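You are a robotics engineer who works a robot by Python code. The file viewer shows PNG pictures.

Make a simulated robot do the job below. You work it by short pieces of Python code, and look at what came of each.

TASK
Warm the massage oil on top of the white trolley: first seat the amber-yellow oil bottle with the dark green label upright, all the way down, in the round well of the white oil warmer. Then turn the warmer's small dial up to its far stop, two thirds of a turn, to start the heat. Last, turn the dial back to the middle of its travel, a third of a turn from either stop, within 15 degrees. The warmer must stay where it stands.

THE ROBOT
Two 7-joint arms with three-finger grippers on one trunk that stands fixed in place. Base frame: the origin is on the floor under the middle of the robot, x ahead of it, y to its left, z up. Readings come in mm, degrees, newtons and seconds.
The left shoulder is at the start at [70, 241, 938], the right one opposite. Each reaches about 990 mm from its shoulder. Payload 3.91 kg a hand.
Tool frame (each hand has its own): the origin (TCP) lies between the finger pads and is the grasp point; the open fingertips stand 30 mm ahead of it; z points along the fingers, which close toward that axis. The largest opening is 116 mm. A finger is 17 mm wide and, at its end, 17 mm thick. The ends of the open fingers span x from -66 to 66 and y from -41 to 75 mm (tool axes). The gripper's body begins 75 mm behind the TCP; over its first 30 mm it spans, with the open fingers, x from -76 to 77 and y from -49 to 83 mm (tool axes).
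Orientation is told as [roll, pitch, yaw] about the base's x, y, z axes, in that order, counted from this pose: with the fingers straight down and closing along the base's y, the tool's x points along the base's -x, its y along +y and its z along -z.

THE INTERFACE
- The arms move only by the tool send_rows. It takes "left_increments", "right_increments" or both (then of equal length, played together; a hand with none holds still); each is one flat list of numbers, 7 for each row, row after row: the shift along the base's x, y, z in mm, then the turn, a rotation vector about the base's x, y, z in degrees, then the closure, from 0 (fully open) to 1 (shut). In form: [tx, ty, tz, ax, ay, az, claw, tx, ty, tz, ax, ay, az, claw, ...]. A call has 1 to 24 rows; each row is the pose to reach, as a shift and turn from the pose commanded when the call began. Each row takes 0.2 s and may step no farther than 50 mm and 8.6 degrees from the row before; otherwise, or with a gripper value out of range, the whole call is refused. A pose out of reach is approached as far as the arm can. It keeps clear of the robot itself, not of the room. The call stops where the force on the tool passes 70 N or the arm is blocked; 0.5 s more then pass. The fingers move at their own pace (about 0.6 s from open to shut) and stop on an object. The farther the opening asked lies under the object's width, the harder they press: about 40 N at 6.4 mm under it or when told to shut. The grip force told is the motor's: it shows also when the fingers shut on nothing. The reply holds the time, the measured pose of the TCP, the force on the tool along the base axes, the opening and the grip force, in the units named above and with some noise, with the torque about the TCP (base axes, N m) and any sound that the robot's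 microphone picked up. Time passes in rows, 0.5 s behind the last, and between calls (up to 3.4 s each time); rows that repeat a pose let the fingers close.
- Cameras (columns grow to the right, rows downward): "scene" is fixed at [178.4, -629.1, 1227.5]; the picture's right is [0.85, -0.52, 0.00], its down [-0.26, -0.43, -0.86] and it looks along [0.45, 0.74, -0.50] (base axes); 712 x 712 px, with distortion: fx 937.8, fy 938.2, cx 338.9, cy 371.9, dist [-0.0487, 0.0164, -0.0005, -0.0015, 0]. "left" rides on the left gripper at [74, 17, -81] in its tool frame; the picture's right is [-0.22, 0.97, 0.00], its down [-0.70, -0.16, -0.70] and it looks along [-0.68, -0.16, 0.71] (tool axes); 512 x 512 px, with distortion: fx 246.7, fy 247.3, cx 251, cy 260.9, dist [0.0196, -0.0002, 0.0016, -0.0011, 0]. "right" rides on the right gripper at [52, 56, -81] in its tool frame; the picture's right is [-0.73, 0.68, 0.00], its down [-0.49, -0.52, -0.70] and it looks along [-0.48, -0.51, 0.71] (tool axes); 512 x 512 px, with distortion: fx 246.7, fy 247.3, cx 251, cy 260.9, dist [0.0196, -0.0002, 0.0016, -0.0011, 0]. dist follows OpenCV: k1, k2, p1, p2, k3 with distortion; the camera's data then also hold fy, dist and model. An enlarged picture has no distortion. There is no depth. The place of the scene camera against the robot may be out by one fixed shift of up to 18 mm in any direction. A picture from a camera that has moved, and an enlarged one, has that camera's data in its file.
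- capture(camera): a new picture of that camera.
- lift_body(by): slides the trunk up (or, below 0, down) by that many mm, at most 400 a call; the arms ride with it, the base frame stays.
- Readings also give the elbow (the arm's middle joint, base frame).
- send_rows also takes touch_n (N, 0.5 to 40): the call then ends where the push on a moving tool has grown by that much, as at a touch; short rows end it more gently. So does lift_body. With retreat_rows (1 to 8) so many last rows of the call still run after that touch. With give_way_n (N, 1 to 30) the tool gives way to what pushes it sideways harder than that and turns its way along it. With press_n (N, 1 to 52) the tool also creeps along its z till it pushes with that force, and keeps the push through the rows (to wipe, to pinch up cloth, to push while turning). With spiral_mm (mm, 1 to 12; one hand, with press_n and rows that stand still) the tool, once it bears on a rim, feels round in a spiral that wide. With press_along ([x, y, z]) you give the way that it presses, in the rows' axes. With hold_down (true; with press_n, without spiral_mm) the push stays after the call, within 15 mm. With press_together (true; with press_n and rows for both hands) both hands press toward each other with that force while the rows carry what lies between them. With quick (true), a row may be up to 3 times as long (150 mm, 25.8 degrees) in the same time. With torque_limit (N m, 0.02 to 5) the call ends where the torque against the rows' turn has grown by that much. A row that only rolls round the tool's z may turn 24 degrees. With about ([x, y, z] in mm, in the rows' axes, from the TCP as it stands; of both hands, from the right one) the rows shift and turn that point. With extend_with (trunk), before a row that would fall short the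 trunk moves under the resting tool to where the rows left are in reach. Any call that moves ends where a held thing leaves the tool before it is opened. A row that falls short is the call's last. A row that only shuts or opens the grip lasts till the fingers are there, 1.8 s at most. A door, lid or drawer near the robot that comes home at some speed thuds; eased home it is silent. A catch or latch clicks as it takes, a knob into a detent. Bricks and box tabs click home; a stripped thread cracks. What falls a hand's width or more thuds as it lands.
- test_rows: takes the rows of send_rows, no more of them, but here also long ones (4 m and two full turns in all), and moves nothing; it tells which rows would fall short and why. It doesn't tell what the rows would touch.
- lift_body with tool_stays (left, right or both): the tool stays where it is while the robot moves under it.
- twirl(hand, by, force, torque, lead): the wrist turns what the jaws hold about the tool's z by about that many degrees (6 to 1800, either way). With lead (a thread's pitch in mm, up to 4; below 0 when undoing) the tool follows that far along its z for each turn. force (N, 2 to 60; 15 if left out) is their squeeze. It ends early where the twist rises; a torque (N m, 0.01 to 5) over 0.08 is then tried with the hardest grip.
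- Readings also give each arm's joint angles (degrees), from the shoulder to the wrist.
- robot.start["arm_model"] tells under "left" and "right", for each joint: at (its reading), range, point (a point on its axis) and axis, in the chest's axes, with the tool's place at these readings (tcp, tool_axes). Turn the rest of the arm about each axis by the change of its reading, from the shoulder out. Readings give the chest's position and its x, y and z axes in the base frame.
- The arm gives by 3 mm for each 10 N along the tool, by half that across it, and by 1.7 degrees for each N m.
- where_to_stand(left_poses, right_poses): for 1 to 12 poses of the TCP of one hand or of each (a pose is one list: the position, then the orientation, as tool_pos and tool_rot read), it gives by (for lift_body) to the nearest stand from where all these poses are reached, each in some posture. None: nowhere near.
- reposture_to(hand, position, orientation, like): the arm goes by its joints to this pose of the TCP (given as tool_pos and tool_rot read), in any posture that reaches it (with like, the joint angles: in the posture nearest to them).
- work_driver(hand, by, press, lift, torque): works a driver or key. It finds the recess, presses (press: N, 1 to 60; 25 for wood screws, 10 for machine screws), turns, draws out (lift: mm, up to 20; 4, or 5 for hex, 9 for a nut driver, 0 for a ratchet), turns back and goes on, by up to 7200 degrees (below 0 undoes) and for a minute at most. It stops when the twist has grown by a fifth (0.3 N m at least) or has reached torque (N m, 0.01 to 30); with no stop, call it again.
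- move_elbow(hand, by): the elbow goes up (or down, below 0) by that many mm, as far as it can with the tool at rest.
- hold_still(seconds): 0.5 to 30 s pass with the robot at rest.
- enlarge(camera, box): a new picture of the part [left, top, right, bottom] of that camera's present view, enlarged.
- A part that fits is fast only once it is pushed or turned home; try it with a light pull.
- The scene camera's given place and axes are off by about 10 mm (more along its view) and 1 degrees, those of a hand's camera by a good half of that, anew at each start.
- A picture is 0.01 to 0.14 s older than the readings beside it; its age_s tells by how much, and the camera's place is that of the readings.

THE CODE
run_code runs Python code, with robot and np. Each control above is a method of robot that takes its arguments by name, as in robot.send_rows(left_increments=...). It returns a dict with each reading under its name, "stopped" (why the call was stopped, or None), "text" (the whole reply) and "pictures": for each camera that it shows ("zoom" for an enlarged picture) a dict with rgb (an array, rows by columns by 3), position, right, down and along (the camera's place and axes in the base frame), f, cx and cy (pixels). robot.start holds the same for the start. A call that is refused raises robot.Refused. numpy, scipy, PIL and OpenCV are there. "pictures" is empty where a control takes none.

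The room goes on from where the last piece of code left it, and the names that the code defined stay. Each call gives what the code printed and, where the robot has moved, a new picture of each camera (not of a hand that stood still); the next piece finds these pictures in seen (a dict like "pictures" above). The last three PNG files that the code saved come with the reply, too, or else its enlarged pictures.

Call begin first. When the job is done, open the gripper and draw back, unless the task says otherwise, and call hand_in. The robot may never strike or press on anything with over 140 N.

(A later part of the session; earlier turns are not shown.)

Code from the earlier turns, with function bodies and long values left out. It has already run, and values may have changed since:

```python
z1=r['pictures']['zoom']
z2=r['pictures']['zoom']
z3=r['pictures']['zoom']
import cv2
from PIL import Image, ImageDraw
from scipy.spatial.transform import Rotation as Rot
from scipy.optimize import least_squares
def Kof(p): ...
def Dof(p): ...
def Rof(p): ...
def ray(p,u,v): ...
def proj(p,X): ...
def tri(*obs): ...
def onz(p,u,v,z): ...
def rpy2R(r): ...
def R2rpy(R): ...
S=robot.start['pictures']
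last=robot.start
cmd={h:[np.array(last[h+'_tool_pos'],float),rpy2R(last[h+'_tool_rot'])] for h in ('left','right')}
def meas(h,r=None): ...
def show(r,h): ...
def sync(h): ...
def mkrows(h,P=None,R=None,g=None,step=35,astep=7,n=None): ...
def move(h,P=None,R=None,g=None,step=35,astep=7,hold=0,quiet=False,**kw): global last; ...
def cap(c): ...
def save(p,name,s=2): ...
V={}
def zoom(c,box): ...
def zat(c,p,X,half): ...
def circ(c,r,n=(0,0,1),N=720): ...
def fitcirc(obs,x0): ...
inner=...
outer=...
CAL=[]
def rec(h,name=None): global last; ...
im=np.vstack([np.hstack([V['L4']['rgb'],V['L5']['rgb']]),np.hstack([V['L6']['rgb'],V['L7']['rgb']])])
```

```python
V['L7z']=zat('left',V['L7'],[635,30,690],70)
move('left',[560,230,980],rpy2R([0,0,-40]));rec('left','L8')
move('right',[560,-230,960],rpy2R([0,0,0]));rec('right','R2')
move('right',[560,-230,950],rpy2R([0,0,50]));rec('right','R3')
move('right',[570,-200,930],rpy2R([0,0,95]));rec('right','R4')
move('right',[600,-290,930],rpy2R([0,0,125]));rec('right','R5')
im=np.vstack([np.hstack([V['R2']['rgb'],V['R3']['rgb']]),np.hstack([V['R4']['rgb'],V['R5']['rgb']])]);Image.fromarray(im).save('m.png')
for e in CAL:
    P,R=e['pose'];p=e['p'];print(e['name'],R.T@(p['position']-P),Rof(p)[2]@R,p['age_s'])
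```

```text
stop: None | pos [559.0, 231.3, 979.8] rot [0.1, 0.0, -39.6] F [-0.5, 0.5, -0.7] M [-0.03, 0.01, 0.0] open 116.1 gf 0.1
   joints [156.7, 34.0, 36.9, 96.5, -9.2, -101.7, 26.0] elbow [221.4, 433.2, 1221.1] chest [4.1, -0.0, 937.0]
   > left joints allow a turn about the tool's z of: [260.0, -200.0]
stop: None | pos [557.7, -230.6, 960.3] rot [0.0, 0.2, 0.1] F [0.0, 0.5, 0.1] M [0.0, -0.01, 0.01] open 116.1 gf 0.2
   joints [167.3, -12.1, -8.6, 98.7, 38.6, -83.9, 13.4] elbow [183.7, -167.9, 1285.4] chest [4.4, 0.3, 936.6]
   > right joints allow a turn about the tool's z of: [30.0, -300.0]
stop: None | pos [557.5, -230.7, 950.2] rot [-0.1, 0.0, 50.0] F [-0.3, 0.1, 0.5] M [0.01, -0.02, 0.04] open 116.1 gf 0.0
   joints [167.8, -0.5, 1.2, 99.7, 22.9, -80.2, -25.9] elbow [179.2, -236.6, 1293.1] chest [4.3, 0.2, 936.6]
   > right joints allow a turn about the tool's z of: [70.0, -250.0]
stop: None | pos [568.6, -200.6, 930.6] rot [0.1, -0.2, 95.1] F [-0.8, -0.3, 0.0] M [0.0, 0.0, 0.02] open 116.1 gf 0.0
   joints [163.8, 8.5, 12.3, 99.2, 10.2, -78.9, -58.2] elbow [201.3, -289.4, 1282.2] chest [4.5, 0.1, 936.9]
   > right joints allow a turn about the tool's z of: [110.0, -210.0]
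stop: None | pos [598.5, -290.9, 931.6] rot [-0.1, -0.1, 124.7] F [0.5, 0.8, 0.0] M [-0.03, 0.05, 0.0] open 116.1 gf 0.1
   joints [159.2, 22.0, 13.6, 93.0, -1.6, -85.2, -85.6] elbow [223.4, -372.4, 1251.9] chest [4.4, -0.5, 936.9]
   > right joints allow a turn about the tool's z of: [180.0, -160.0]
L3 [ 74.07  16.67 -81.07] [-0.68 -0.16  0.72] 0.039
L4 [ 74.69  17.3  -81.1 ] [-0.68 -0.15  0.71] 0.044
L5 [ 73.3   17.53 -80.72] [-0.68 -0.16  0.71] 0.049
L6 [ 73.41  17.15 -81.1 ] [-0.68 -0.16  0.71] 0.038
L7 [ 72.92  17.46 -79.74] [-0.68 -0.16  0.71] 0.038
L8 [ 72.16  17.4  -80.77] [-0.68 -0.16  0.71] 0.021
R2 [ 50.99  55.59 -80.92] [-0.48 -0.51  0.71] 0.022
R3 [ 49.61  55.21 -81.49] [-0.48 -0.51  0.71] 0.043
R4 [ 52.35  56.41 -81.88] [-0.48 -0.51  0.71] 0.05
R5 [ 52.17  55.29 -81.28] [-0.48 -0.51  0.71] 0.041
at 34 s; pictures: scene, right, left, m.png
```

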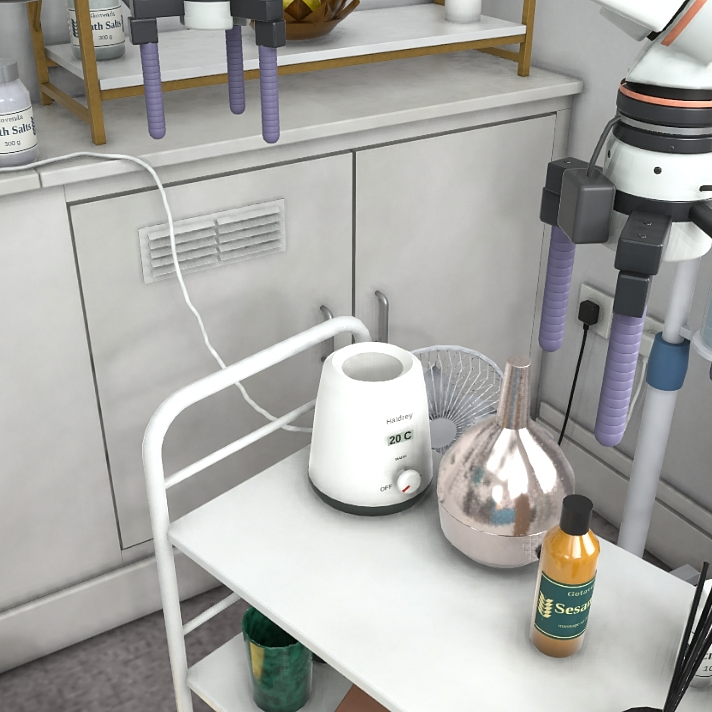

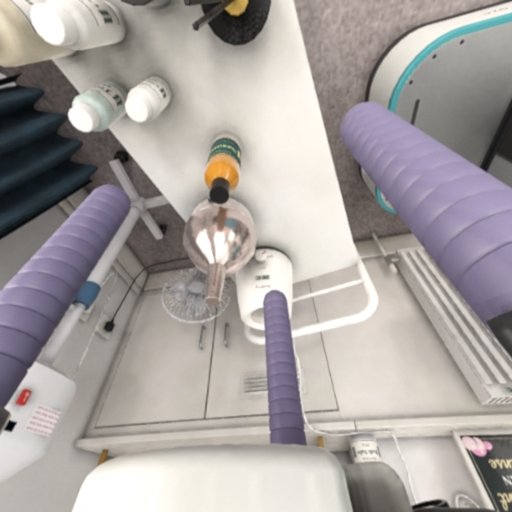

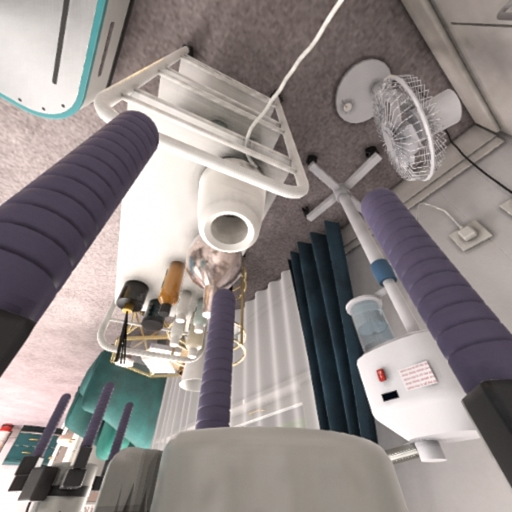

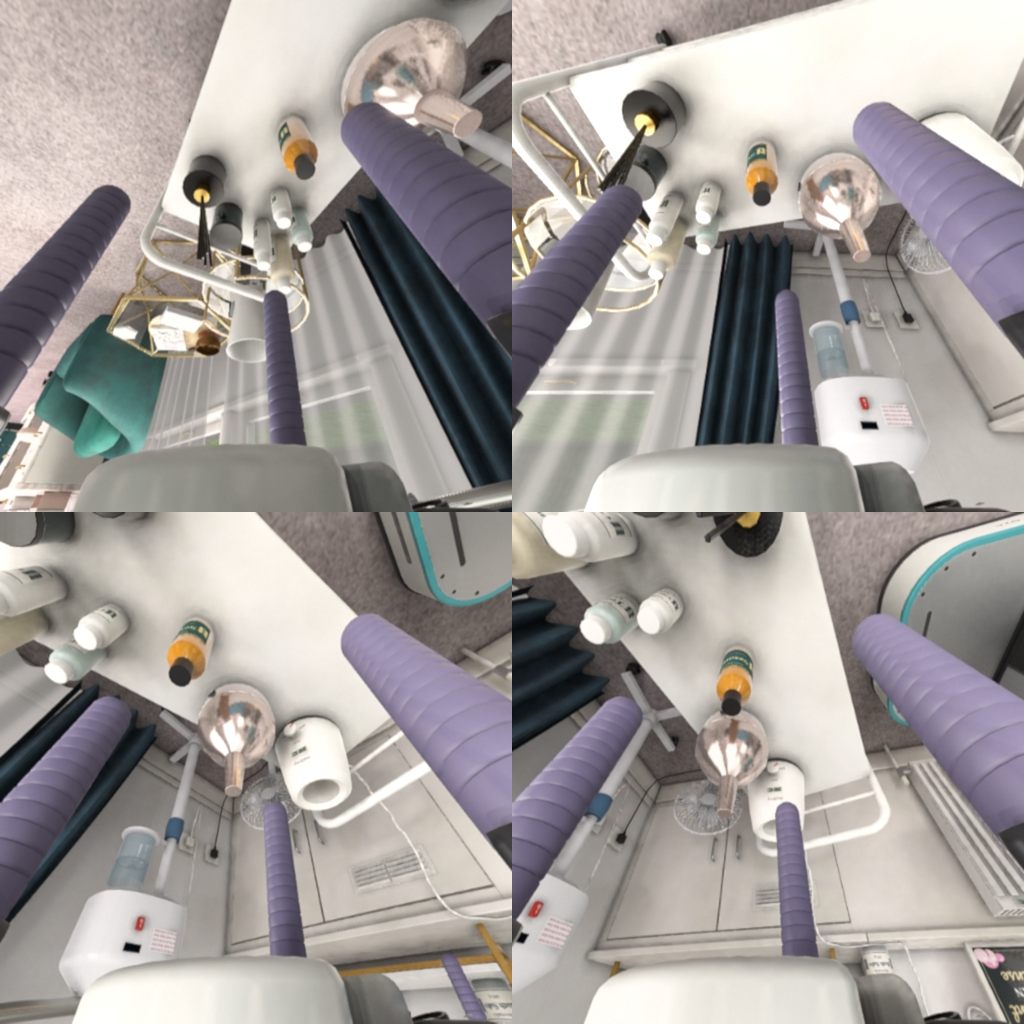

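```python
V['R5z']=zat('right',V['R5'],[635,-130,690],75)
def fingermask(p):
    hsv=cv2.cvtColor(p['rgb'],cv2.COLOR_RGB2HSV)
    m=((hsv[...,0]>118)&(hsv[...,0]<150)&(hsv[...,1]>35)).astype(np.uint8)
    return m
views={k:V[k] for k in ['L1','L2','L3','L4','L5','L6','L7','L8','R1','R2','R3','R4','R5']}
views['L0']=S['left'];views['R0']=S['right'];views['S']=S['scene']
masks={}
for h in 'LR':
    m=np.mean([fingermask(p) for k,p in views.items() if k[0]==h],0)>0.6
    m=m.astype(np.uint8); m[425:]=1; 
    if h=='L': m[310:,:30]=1; m[375:,460:]=1
    else: m[310:,485:]=1
    masks[h]=1-cv2.dilate(m,np.ones((13,13),np.uint8))
masks['S']=np.ones((712,712),np.uint8)
sift=cv2.SIFT_create(nfeatures=5000,contrastThreshold=0.015)
feat={}
for k,p in views.items():
    g=cv2.cvtColor(p['rgb'],cv2.COLOR_RGB2GRAY)
    kp,de=sift.detectAndCompute(g,masks[k[0]]*255)
    de=np.sqrt(de/de.sum(1,keepdims=True))
    uv=np.array([q.pt for q in kp])-0.25
    n=cv2.undistortPoints(uv[:,None].astype(float),Kof(p),Dof(p))[:,0]
    n=np.c_[n,np.ones(len(n))];n/=np.linalg.norm(n,axis=1,keepdims=True)
    feat[k]=(uv,n,de.astype(np.float32))
bf=cv2.BFMatcher()
ks=list(views);pairs=[]
for i,a in enumerate(ks):
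    for b in ks[i+1:]:
        mm=bf.knnMatch(feat[a][2],feat[b][2],k=2)
        mm=[(m.queryIdx,m.trainIdx) for m,n in mm if m.distance<0.75*n.distance]
        if not mm: continue
        mm=np.array(mm)
        da=feat[a][1][mm[:,0]]@Rof(views[a]);db=feat[b][1][mm[:,1]]@Rof(views[b])
        t=views[b]['position']-views[a]['position'];t=t/np.linalg.norm(t)
        e=np.einsum('ij,ij->i',np.cross(t,da),db)/np.sqrt((np.cross(t,da)**2).sum(1)+(np.cross(t,db)**2).sum(1))
        ok=np.abs(e)<0.03
        if ok.sum()>=6: pairs.append((a,b,feat[a][1][mm[ok,0]],feat[b][1][mm[ok,1]]))
print([(a,b,len(x)) for a,b,x,y in pairs])
def pose_c(k,x):
    o={'L':0,'R':6,'S':12}[k[0]];p=views[k]
    Rc=Rof(p).T
    return p['position']+Rc@x[o:o+3], Rc@Rot.from_rotvec(x[o+3:o+6],degrees=True).as_matrix()
def epi(x):
    res=[]
    for a,b,na,nb in pairs:
        pa,Ra=pose_c(a,x);pb,Rb=pose_c(b,x)
        da=na@Ra.T;db=nb@Rb.T;t=pb-pa;t/=np.linalg.norm(t)
        res.append(247*np.einsum('ij,ij->i',np.cross(t,da),db)/np.sqrt((np.cross(t,da)**2).sum(1)+(np.cross(t,db)**2).sum(1)))
    return np.concatenate(res)
sig=np.array([5,5,5,.6,.6,.6]*2+[15,15,15,1,1,1])
s=least_squares(lambda x:np.r_[epi(x)/0.5,x/sig],np.zeros(18),loss='cauchy')
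print(s.x.reshape(3,6)); print(np.median(np.abs(epi(np.zeros(18)))),np.median(np.abs(epi(s.x))))
x_epi=s.x
```

```text
[('L1', 'L2', 401), ('L1', 'L3', 292), ('L1', 'L4', 54), ('L1', 'L6', 51), ('L1', 'L7', 149), ('L1', 'L8', 45), ('L1', 'R1', 29), ('L1', 'R2', 47), ('L1', 'R3', 88), ('L1', 'R4', 21), ('L1', 'R5', 9), ('L1', 'L0', 98), ('L1', 'R0', 11), ('L2', 'L3', 282), ('L2', 'L4', 24), ('L2', 'L6', 50), ('L2', 'L7', 198), ('L2', 'L8', 17), ('L2', 'R1', 61), ('L2', 'R2', 59), ('L2', 'R3', 173), ('L2', 'R4', 13), ('L2', 'L0', 21), ('L2', 'R0', 25), ('L2', 'S', 7), ('L3', 'L4', 48), ('L3', 'L5', 6), ('L3', 'L6', 48), ('L3', 'L7', 78), ('L3', 'L8', 21), ('L3', 'R1', 29), ('L3', 'R2', 35), ('L3', 'R3', 59), ('L3', 'R4', 17), ('L3', 'R5', 7), ('L3', 'L0', 41), ('L3', 'R0', 22), ('L3', 'S', 7), ('L4', 'L5', 80), ('L4', 'L6', 72), ('L4', 'L7', 11), ('L4', 'L8', 122), ('L4', 'R1', 71), ('L4', 'R2', 71), ('L4', 'R3', 9), ('L4', 'R4', 10), ('L4', 'L0', 42), ('L4', 'R0', 63), ('L5', 'L8', 27), ('L5', 'R1', 26), ('L5', 'R2', 25), ('L5', 'R4', 6), ('L5', 'L0', 50), ('L5', 'R0', 20), ('L6', 'L7', 14), ('L6', 'L8', 35), ('L6', 'R1', 239), ('L6', 'R2', 300), ('L6', 'R3', 9), ('L6', 'L0', 28), ('L6', 'R0', 175), ('L7', 'L8', 8), ('L7', 'R1', 7), ('L7', 'R2', 8), ('L7', 'R3', 52), ('L7', 'R4', 87), ('L7', 'R5', 58), ('L7', 'L0', 19), ('L7', 'S', 14), ('L8', 'R1', 20), ('L8', 'R2', 19), ('L8', 'R3', 13), ('L8', 'R4', 7), ('L8', 'R5', 15), ('L8', 'L0', 163), ('L8', 'R0', 6), ('L8', 'S', 6), ('R1', 'R2', 924), ('R1', 'R3', 95), ('R1', 'R4', 41), ('R1', 'R0', 660), ('R2', 'R3', 48), ('R2', 'R4', 8), ('R2', 'R0', 579), ('R3', 'R4', 104), ('R3', 'R5', 33), ('R3', 'L0', 12), ('R3', 'R0', 35), ('R3', 'S', 13), ('R4', 'R5', 69), ('R4', 'L0', 14), ('R4', 'R0', 11), ('R4', 'S', 20), ('R5', 'L0',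 6), ('R5', 'R0', 6), ('R5', 'S', 13)]
[[ 1.65  2.11 -8.72 -0.39 -0.15  0.6 ]
 [-0.61  4.02 -1.84  0.49  0.46  0.18]
 [ 1.33 -1.82 -2.77 -0.87 -0.25  0.14]]
0.4505102290224402 0.20180303787287082
at 34 s; pictures: 061_zoom.png
```

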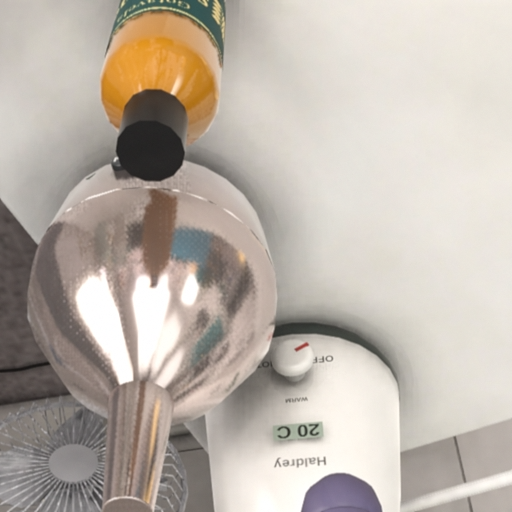

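```python
def fix(p,cam,x=None):
    x=XC if x is None else x
    o={'left':0,'right':6,'scene':12}[cam];Rc=Rof(p).T
    q=dict(p);q['position']=p['position']+Rc@x[o:o+3]
    R=Rc@Rot.from_rotvec(x[o+3:o+6],degrees=True).as_matrix()
    q['right'],q['down'],q['along']=R.T;return q
XC=x_epi
ANG=np.radians([90,210,330])
def fing(P,R,op,z):
    r=op/2+8.5
    return P+np.array([[r*np.cos(a),r*np.sin(a),z] for a in ANG])@R.T
def sphere_sil(p,c,r):
    d=c-p['position'];D=np.linalg.norm(d);d=d/D
    return circ(c-d*r*r/D,r*np.sqrt(1-r*r/D/D),d,40)
def overlay(p,curves,s=2,col=(255,0,0)):
    im=Image.fromarray(p['rgb']);im=im.resize((im.width*s,im.height*s),Image.LANCZOS);d=ImageDraw.Draw(im)
    for c in curves:
        uv=(proj(p,c)+.5)*s-.5
        if len(uv)==1: d.ellipse([uv[0,0]-2,uv[0,1]-2,uv[0,0]+2,uv[0,1]+2],fill=col)
        else: d.line([tuple(a) for a in uv],fill=col,width=1)
    return im
def fingcurves(p,P,R,op): return [sphere_sil(p,c,8.5) for z in (21.5,-10,-40) for c in fing(P,R,op,z)]
e=[e for e in CAL if e['name']=='L4'][0];p=fix(e['p'],'left');overlay(p,fingcurves(p,*e['pose'],116)).save('a.png')
e=[e for e in CAL if e['name']=='R4'][0];p=fix(e['p'],'right');overlay(p,fingcurves(p,*e['pose'],116)).save('b.png')
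p=fix(e['s'],'scene');overlay(p,fingcurves(p,*e['pose'],116)+fingcurves(p,*cmd['left'],116)).save('c.png')
```

```text
at 34 s; pictures: a.png, b.png, c.png
```

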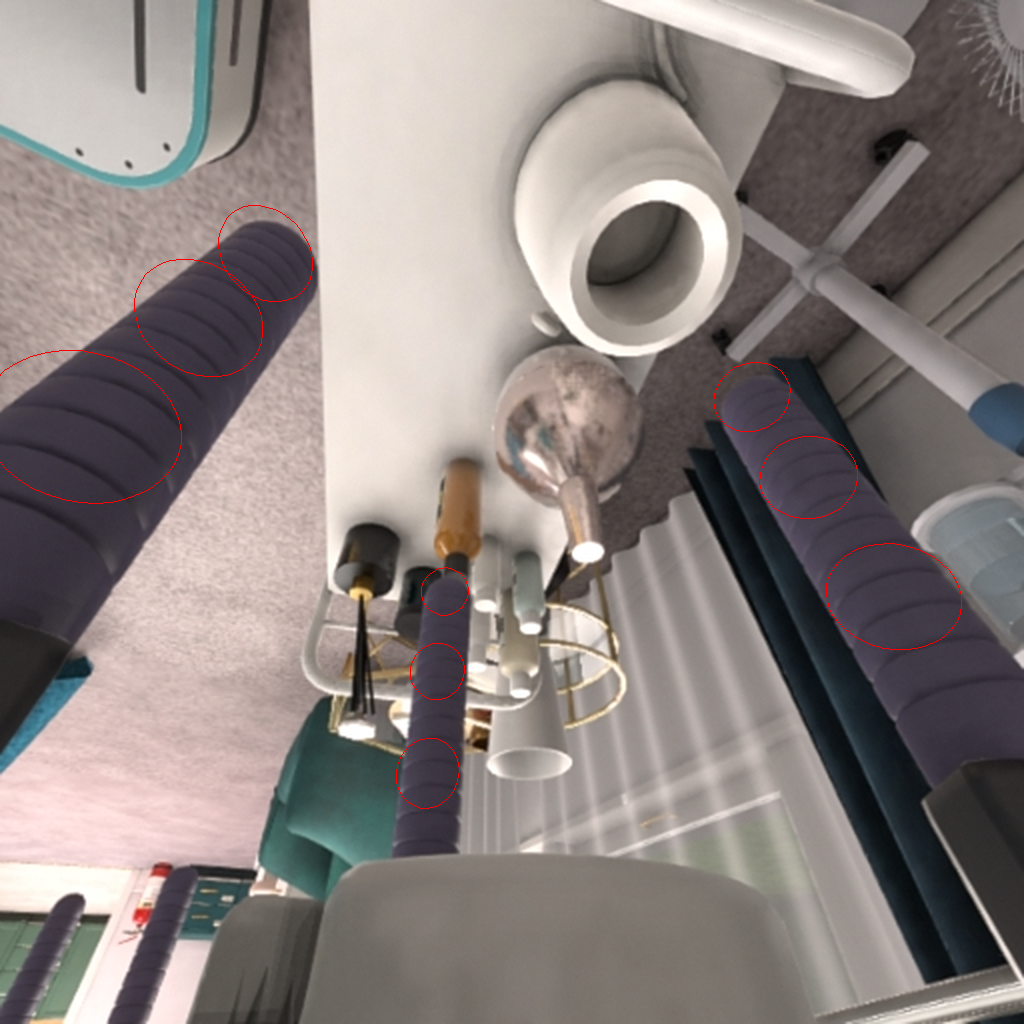

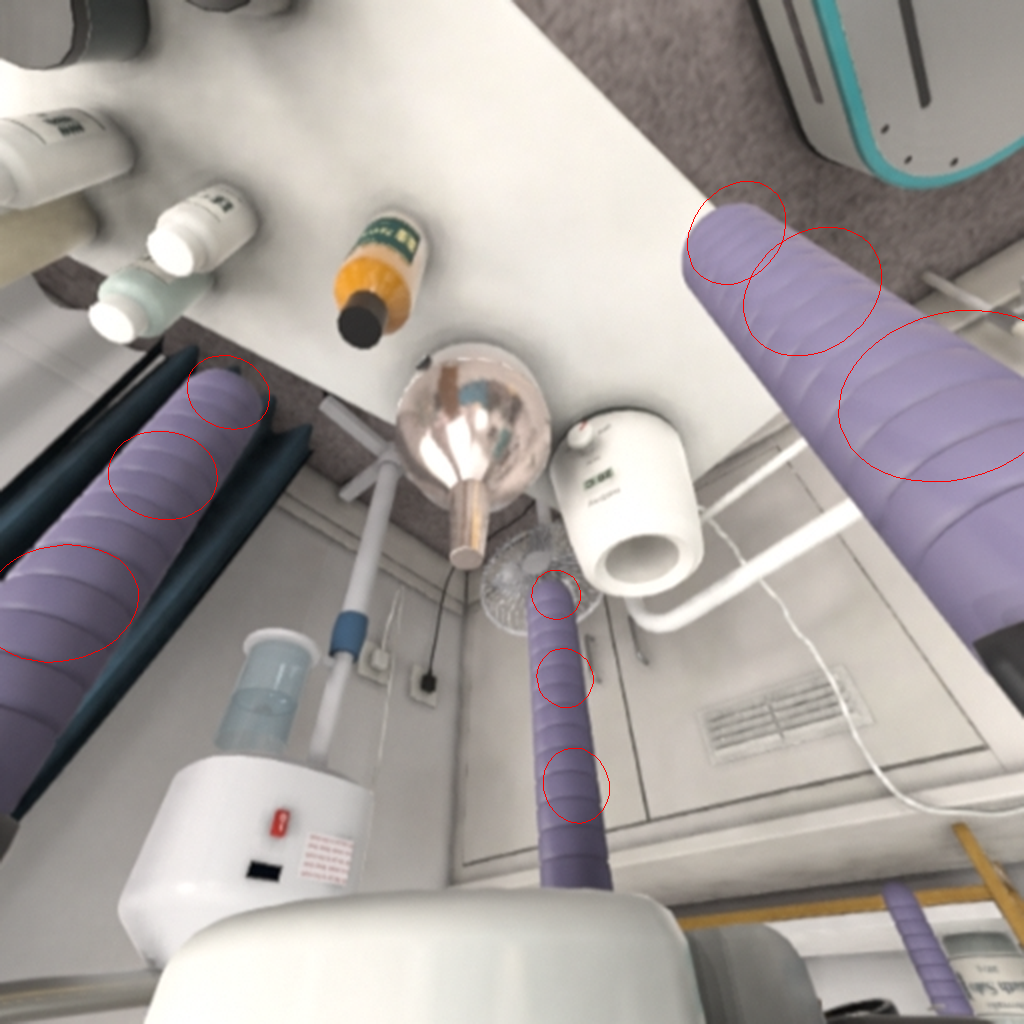

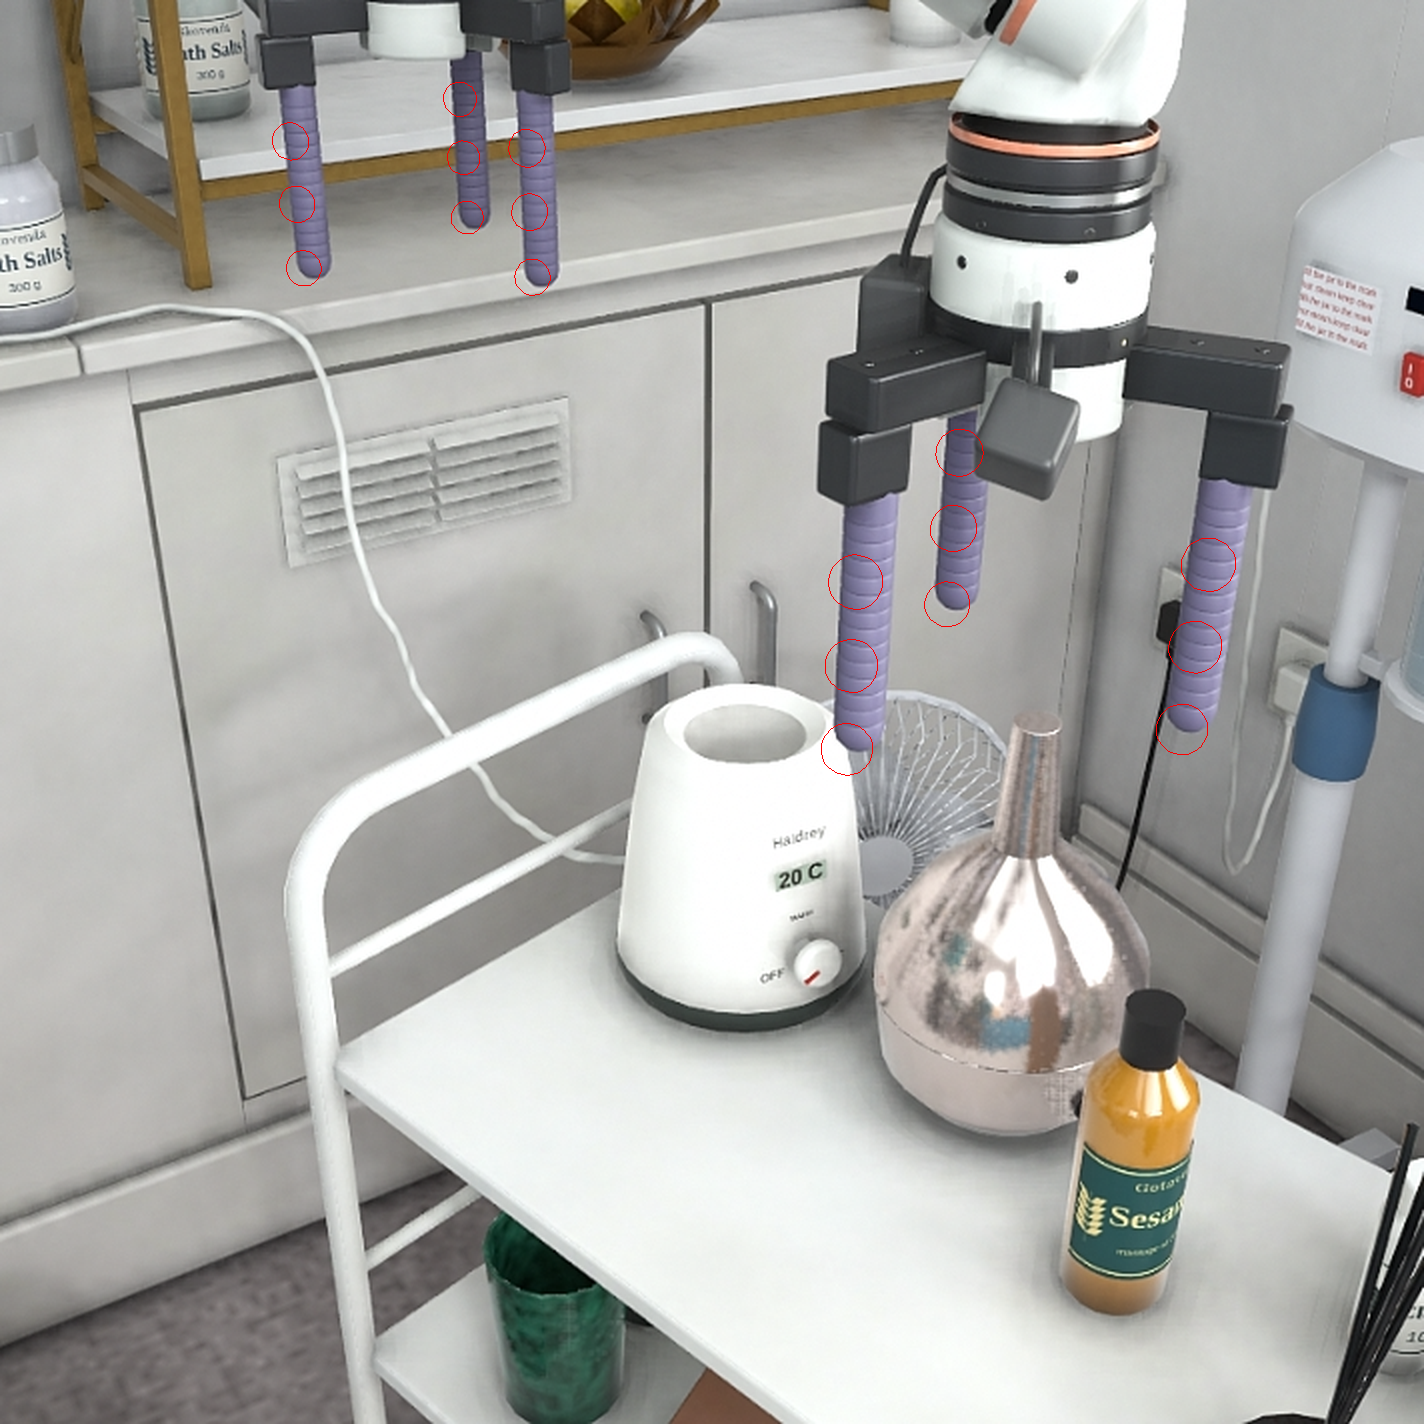

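```python
def edgepts(p,P,R,op,tol,zmin=-45,stepn=3):
    rgb=p['rgb'].astype(float)
    m=fingermask(p); m=cv2.morphologyEx(m,cv2.MORPH_OPEN,np.ones((3,3),np.uint8));m=cv2.morphologyEx(m,cv2.MORPH_CLOSE,np.ones((3,3),np.uint8))
    cs,_=cv2.findContours(m,cv2.RETR_EXTERNAL,cv2.CHAIN_APPROX_NONE)
    cs=[c[:,0] for c in cs if len(c)>60]
    if not cs: return np.zeros((0,3))
    g=cv2.GaussianBlur(rgb,(0,0),0.7); ms=cv2.GaussianBlur(m.astype(float),(0,0),2)
    gy,gx=np.gradient(ms)
    from scipy.ndimage import map_coordinates as mc
    out=[];W=m.shape[0]
    for u,v in np.vstack(cs)[::stepn]:
        if min(u,v)<5 or max(u,v)>W-6: continue
        n=-np.array([gx[v,u],gy[v,u]]);
        if np.linalg.norm(n)<1e-3: continue
        n/=np.linalg.norm(n);t=np.linspace(-3,3,25)
        pr=np.array([mc(g[...,c],[v+n[1]*t,u+n[0]*t],order=1) for c in range(3)])
        d=np.linalg.norm(np.gradient(pr,axis=1),axis=0)
        if d.max()<2.5: continue
        w=np.maximum(d-0.6*d.max(),0);tt=(w*t).sum()/w.sum()
        out.append([u+n[0]*tt,v+n[1]*tt])
    uv=np.array(out)
    n=cv2.undistortPoints(uv[:,None].astype(float),Kof(p),Dof(p))[:,0];n=np.c_[n,np.ones(len(n))];n/=np.linalg.norm(n,axis=1,keepdims=True)
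    return n
def capsdist(o,d,P,R,rad,ztip):
    # rays in tool frame
    o=R.T@(o-P);d=d@R
    best=np.full(len(d),1e9);bz=np.zeros(len(d));bD=np.ones(len(d))
    for a in ANG:
        c=np.array([rad*np.cos(a),rad*np.sin(a)])
        t=((c-o[:2])@d[:,:2].T)/(d[:,:2]**2).sum(1)
        z=np.clip(o[2]+t*d[:,2],-70,ztip)
        q=np.c_[np.tile(c,(len(d),1)),z]-o
        tt=(q*d).sum(1);dist=np.linalg.norm(q-tt[:,None]*d,axis=1)
        k=dist<best;best[k]=dist[k];bz[k]=z[k];bD[k]=tt[k]
    return best,bz,bD
# nominal mounts (mean over views)
mount={}
for h in ('left','right'):
    es=[e for e in CAL if e['h']==h]
    mount[h]=(np.array({'left':[74,17,-81],'right':[52,56,-81]}[h],float),Rot.from_matrix([e['pose'][1].T@Rof(e['p']).T for e in es]).mean().as_matrix())
sil=[]
for e in CAL:
    h=e['h'];o={'left':0,'right':6}[h]
    n=edgepts(e['p'],*e['pose'],116,0,stepn=9)
    sil.append(dict(o=o,pos=mount[h][0],Rc=mount[h][1],P=np.zeros(3),R=np.eye(3),n=n,w=0.35))
    n=edgepts(e['s'],*e['pose'],116,0,stepn=4)
    sil.append(dict(o=12,pos=e['s']['position'],Rc=Rof(e['s']).T,P=e['pose'][0],R=e['pose'][1],n=n,w=0.35))
def silres(x,sel=False,tol=8):
    res=[]
    for q in sil:
        o=q['o'];pos=q['pos']+q['Rc']@x[o:o+3];Rc=q['Rc']@Rot.from_rotvec(x[o+3:o+6],degrees=True).as_matrix()
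        n=q['n'] if sel else q['n'][q['k']]
        d,z,D=capsdist(pos,n@Rc.T,q['P'],q['R'],66.5+x[18],21.5+x[19])
        r=d-(8.5+x[20])
        if sel: q['k']=(np.abs(r)<tol)&(z>-45)
        else: res.append(r/(0.3 if o<12 else 0.8)*q['w'])
    if not sel: return np.concatenate(res)
x=np.r_[x_epi,0,0,0];sig2=np.r_[sig,0.3,1,0.5]
for tol in (10,4,2):
    silres(x,True,tol)
    s=least_squares(lambda x:np.r_[epi(x)/0.5*0.5,silres(x),x/sig2],x,loss='cauchy');x=s.x
    print(x[:18].reshape(3,6),x[18:],np.median(np.abs(epi(x))),np.median(np.abs(silres(x)))/.35,sum(q['k'].sum() for q in sil))
XC=x
e=[e for e in CAL if e['name']=='R4'][0];p=fix(e['p'],'right');overlay(p,fingcurves(p,*e['pose'],116)).save('b.png')
p=fix(e['s'],'scene');overlay(p,fingcurves(p,*e['pose'],116)+fingcurves(p,*cmd['left'],116)).save('c.png')
def FL(k): return fix(V[k],{'L':'left','R':'right'}[k[0]])
Z1,Z2,Z3=[fix(z,'scene') for z in (z1,z2,z3)];SC=fix(S['scene'],'scene')
oo=[(fix(p,'left'),q) for p,q in outer]
print(fitcirc(oo,[620,40,760,38]))
print(fitcirc(oo+[(Z1,[(193,140),(328,74),(466,140),(330,209)])],[620,40,760,38]))
print(fitcirc([(fix(p,'left'),q) for p,q in inner]+[(Z1,[(226,163),(330,108),(434,160)])],[620,40,760,38]))
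print('knob c',tri((FL('L1z'),91,267),(FL('L2z'),158,191),(FL('L3z'),171,228),(Z3,387,408),(FL('R5z'),292,357)))
print('diff top',tri((FL('L1'),181.7,277.5),(FL('L3'),218.5,268),(SC,518,361),(FL('R4'),233,278.5),(FL('L4'),294,275.5)))
print('cap',tri((Z2,313,110),(FL('R5z'),151,150),(FL('R4'),180,163)))
```

```text
[[ 0.75 -1.24 -8.7  -0.53 -0.06  0.52]
 [ 1.24  0.46 -2.5   0.3   0.47  0.01]
 [-2.09 12.2  -5.61 -0.25 -0.28 -0.09]] [-0.27 -0.53 -0.17] 0.21610039359317484 0.38196111286888823 1900
[[ 0.74 -1.23 -8.71 -0.53 -0.06  0.52]
 [ 1.24  0.47 -2.52  0.3   0.47  0.01]
 [-2.02 12.19 -5.48 -0.25 -0.29 -0.09]] [-0.27 -0.57 -0.17] 0.21586395740488973 0.3706599081511297 2037
[[ 0.73 -1.23 -8.7  -0.53 -0.06  0.52]
 [ 1.24  0.47 -2.51  0.3   0.47  0.01]
 [-1.97 12.18 -5.4  -0.25 -0.29 -0.08]] [-0.28 -0.58 -0.17] 0.2157711993994992 0.36802564326111553 2019
(array([642.18,  68.27, 735.45,  43.23]), array([-0.1,  0.3, -1.9,  1.9, -2. ,  1. , -0.6,  2. , -1.3, -0.4,  1.8, -0.7]))
(array([640.94,  68.11, 736.68,  42.75]), array([-0.1,  0.2, -1.3,  2.6, -1.6,  0.7, -0.5,  2.8, -0.7,  0.1,  1.9, -0.5,  0.4, -1.4, -2.1, -0.5]))
(array([639.5 ,  68.3 , 729.67,  32.06]), array([ 0.4, -0.4, -0.5,  0.9, -0.6, -0.1,  0.5, -0.1,  0.2, -1.2,  0.7, -0. , -0.3,  0.3,  0.4]))
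knob c (array([632.25, -14.26, 636.37]), array([0.71, 1.01, 0.79, 0.57, 0.39]))
diff top (array([696.53, -87.81, 795.13]), array([0.27, 0.4 , 0.99, 1.2 , 0.2 ]))
cap (array([ 648.39, -224.32,  742.81]), array([0.43, 0.54, 0.84]))
at 34 s; pictures: b.png, c.png
```

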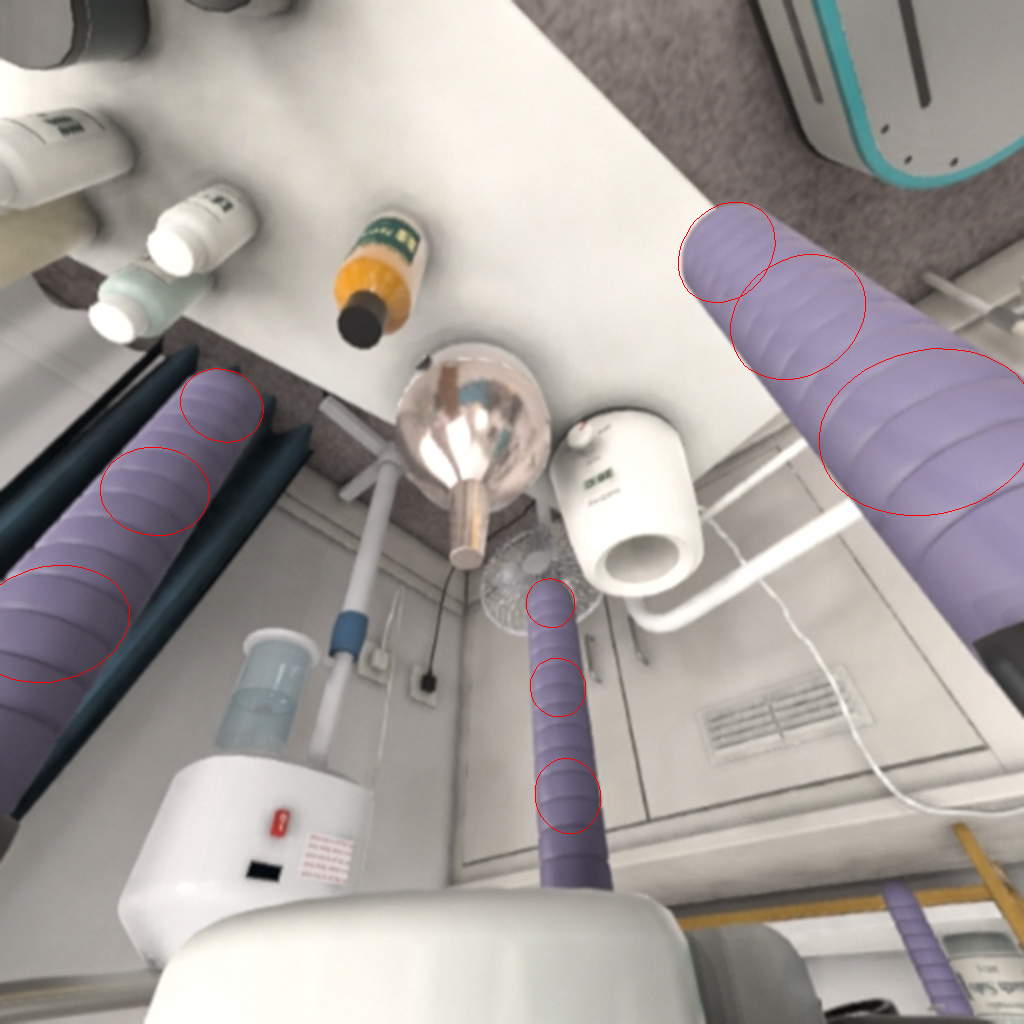

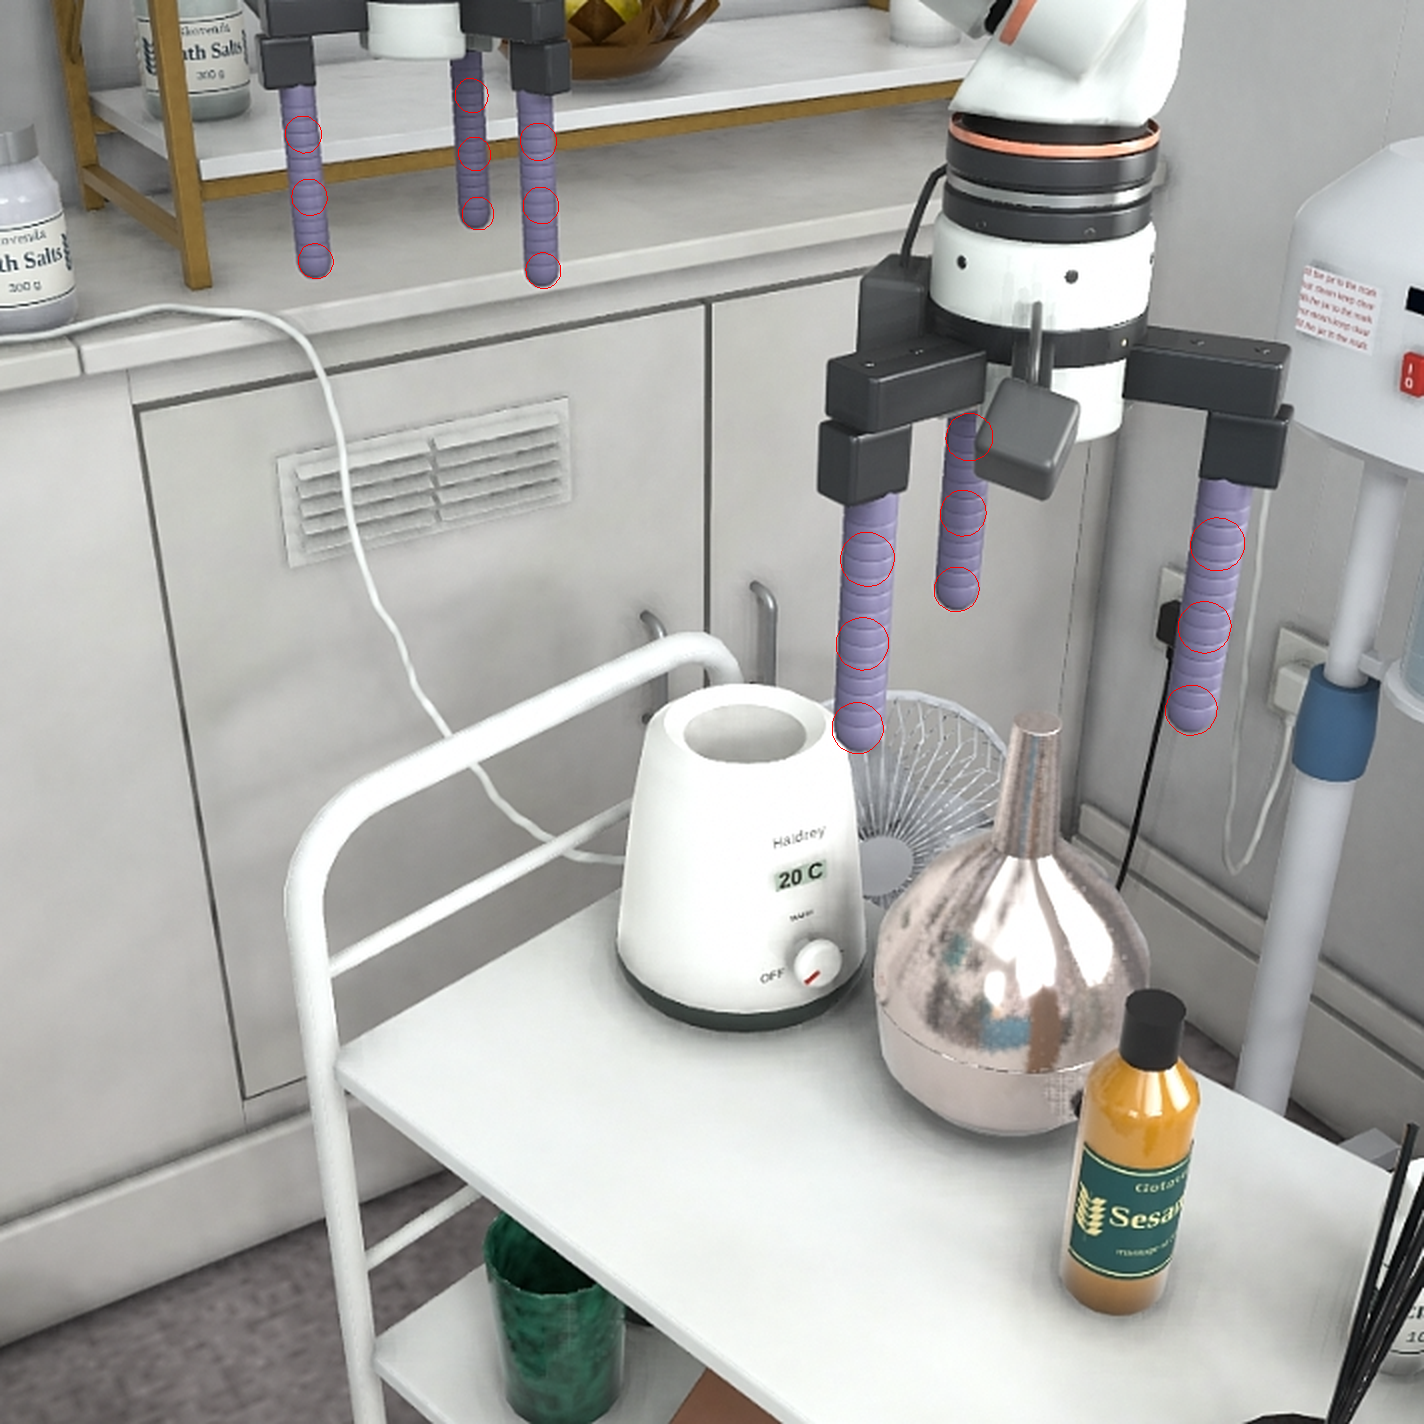

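```python
def onvert(p,u,v,c):
    # nearest point of ray to the vertical line at c: returns (radius, z)
    o,d=ray(p,u,v);t=((np.array(c[:2])-o[:2])@d[:2])/(d[:2]@d[:2]);X=o+t*d
    return round(float(np.hypot(*(X[:2]-c[:2]))),1),round(float(X[2]),1)
W0=np.array([639.5,68.3]);B0=np.array([648.4,-224.3]);D0=np.array([696.5,-87.8])
print('corner',tri((SC,169,530),(FL('L7'),305,98)))
print('bottle sides',[onvert(Z2,u,v,B0) for u,v in [(161,530),(336,545),(200,230),(384,255),(265,103),(361,117),(253,175),(350,190)]])
for z in (590,595,600,605): print(z,'bottle front',np.hypot(*(onz(Z2,250,602,z)[:2]-B0)),'warmer front',np.hypot(*(onz(Z1,320,664,z)[:2]-W0)))
print('warmer sides',[onvert(Z1,u,v,W0) for u,v in [(111,520),(537,520),(160,165),(497,160)]])
print('diffuser',[onvert(SC,u,v,D0) for u,v in [(437,490),(575,490),(441,525),(452,445),(497,415),(506,362),(530,362)]])
print('diffuser R5z',[onvert(FL('R5z'),u,v,D0) for u,v in [(28,300),(276,300)]])
print('diffuser L3z',[onvert(FL('L3z'),u,v,D0) for u,v in [(186,380)]])
for z in (600,610,620,630,640,650): print(z,'well floor',[round(np.hypot(*(onz(FL(k),u,v,z)[:2]-W0)),1) for k,u,v in [('L3z',365,272),('L3z',400,240),('L1z',285,326),('L4',320,139)]])
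print('red inner end',tri((Z3,393,441),(FL('R5z'),295,350)),'red outer',tri((Z3,337,488),(FL('R5z'),308,344),(FL('L3z'),158,206),(FL('L1z'),74,242)))
print('disp',tri((Z1,380,392),(FL('R5z'),323,440)),tri((Z1,468,370),(FL('R5z'),274,442)),tri((Z1,381,426),(FL('R5z'),322,421)),tri((Z1,468,403),(FL('R5z'),273,425)))
print('WARM',tri((Z3,322,218),(FL('R5z'),297,399.5)))
print('steamer nozzle',tri((FL('L6'),290,395)  ,(FL('L1'),55,506)))
```

```text
corner (array([415.92, 113.34, 575.86]), array([0.08, 0.08]))
bottle sides [(22.3, 587.3), (25.2, 596.8), (23.2, 697.7), (23.8, 701.6), (11.6, 742.5), (12.3, 743.8), (11.9, 718.8), (12.7, 720.0)]
590 bottle front 23.054330037384926 warmer front 72.01960814760201
595 bottle front 27.79384693951349 warmer front 78.17259480312096
600 bottle front 32.560845886078376 warmer front 84.32559083551409
605 bottle front 37.34480425483822 warmer front 90.47859433175874
warmer sides [(69.5, 594.3), (70.5, 598.4), (52.0, 728.3), (51.6, 732.3)]
diffuser [(66.6, 642.1), (67.3, 663.7), (60.1, 597.2), (55.0, 697.4), (14.7, 735.4), (11.4, 793.6), (10.1, 796.2)]
diffuser R5z [(64.2, 682.2), (67.2, 655.9)]
diffuser L3z [(67.4, 666.8)]
600 well floor [np.float64(63.0), np.float64(61.5), np.float64(62.7), np.float64(60.8)]
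610 well floor [np.float64(57.5), np.float64(56.3), np.float64(56.8), np.float64(56.5)]
620 well floor [np.float64(51.9), np.float64(51.1), np.float64(51.0), np.float64(52.1)]
630 well floor [np.float64(46.4), np.float64(46.0), np.float64(45.2), np.float64(47.8)]
640 well floor [np.float64(40.9), np.float64(40.9), np.float64(39.4), np.float64(43.5)]
650 well floor [np.float64(35.4), np.float64(36.0), np.float64(33.6), np.float64(39.2)]
red inner end (array([628.98, -20.88, 637.23]), array([0.13, 0.13])) red outer (array([621.75, -18.81, 631.62]), array([0.49, 0.75, 0.89, 0.83]))
disp (array([619.43,   8.51, 685.68]), array([0.68, 0.68])) (array([647.85,   3.35, 686.48]), array([0.58, 0.58])) (array([618.71,   5.76, 674.28]), array([0.19, 0.19])) (array([647.91,   2.3 , 674.53]), array([0.11, 0.11]))
WARM (array([632.46,   1.37, 657.47]), array([0.04, 0.04]))
steamer nozzle (array([1241.37, -624.47, 1031.12]), array([18.83, 18.83]))
at 34 s; pictures: none, as the robot has not moved
```

```python
print('cabinet',tri((SC,353,151),(FL('R4'),324,410)))
def G(op): return float(np.clip(1-op/116.1,0,1))
move('left',[510,280,990],rpy2R([0,0,-40]))
move('right',[B0[0],B0[1],900],rpy2R([0,0,105]),G(60))
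move('right',[B0[0],B0[1],800],hold=2)
e=rec('right','R6')
p=FL('R6');V['R6z']=zat('right',p,[B0[0],B0[1],720],70)
cv=[circ([*B0,743],12),circ([*B0,719],12),circ([*B0,699],23.6),circ([*B0,590],23.6)]
overlay(FL('R6z'),cv).save('a.png')
zs=zoom('scene',[400,200,712,560]);overlay(fix(zs,'scene'),cv+fingcurves(fix(zs,'scene'),*e['pose'],e['opening']),1).save('b.png')
```

```text
cabinet (array([974.29, 640.46, 756.57]), array([0.98, 0.98]))
stop: None | pos [507.6, 281.7, 988.5] rot [0.1, -0.3, -39.7] F [0.3, -0.8, 0.0] M [-0.01, 0.01, -0.05] open 116.1 gf 0.1
   joints [163.0, 45.7, 37.2, 104.6, -11.1, -109.4, 31.7] elbow [176.0, 490.5, 1189.6] chest [4.0, 0.1, 936.7]
   > left joints allow a turn about the tool's z of: [260.0, -150.0]
stop: None | pos [647.8, -224.8, 900.6] rot [0.0, -0.2, 104.7] F [0.3, -0.7, 0.4] M [-0.04, 0.0, 0.02] open 59.8 gf 0.0
   joints [150.6, 10.9, 13.8, 85.1, 6.1, -81.3, -68.1] elbow [276.2, -303.4, 1242.6] chest [3.8, 0.9, 938.8]
   > right joints allow a turn about the tool's z of: [140.0, -180.0]
stop: None | pos [648.4, -223.8, 801.2] rot [-0.1, -0.3, 104.9] F [0.1, 0.0, 0.4] M [-0.02, -0.02, -0.04] open 59.8 gf 0.1
   joints [144.0, 11.0, 12.8, 90.5, -1.1, -66.5, -71.8] elbow [310.9, -306.8, 1211.4] chest [3.4, 0.8, 938.9]
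   > right joints allow a turn about the tool's z of: [140.0, -180.0]
at 38 s; pictures: scene, right, left, a.png, b.png
```

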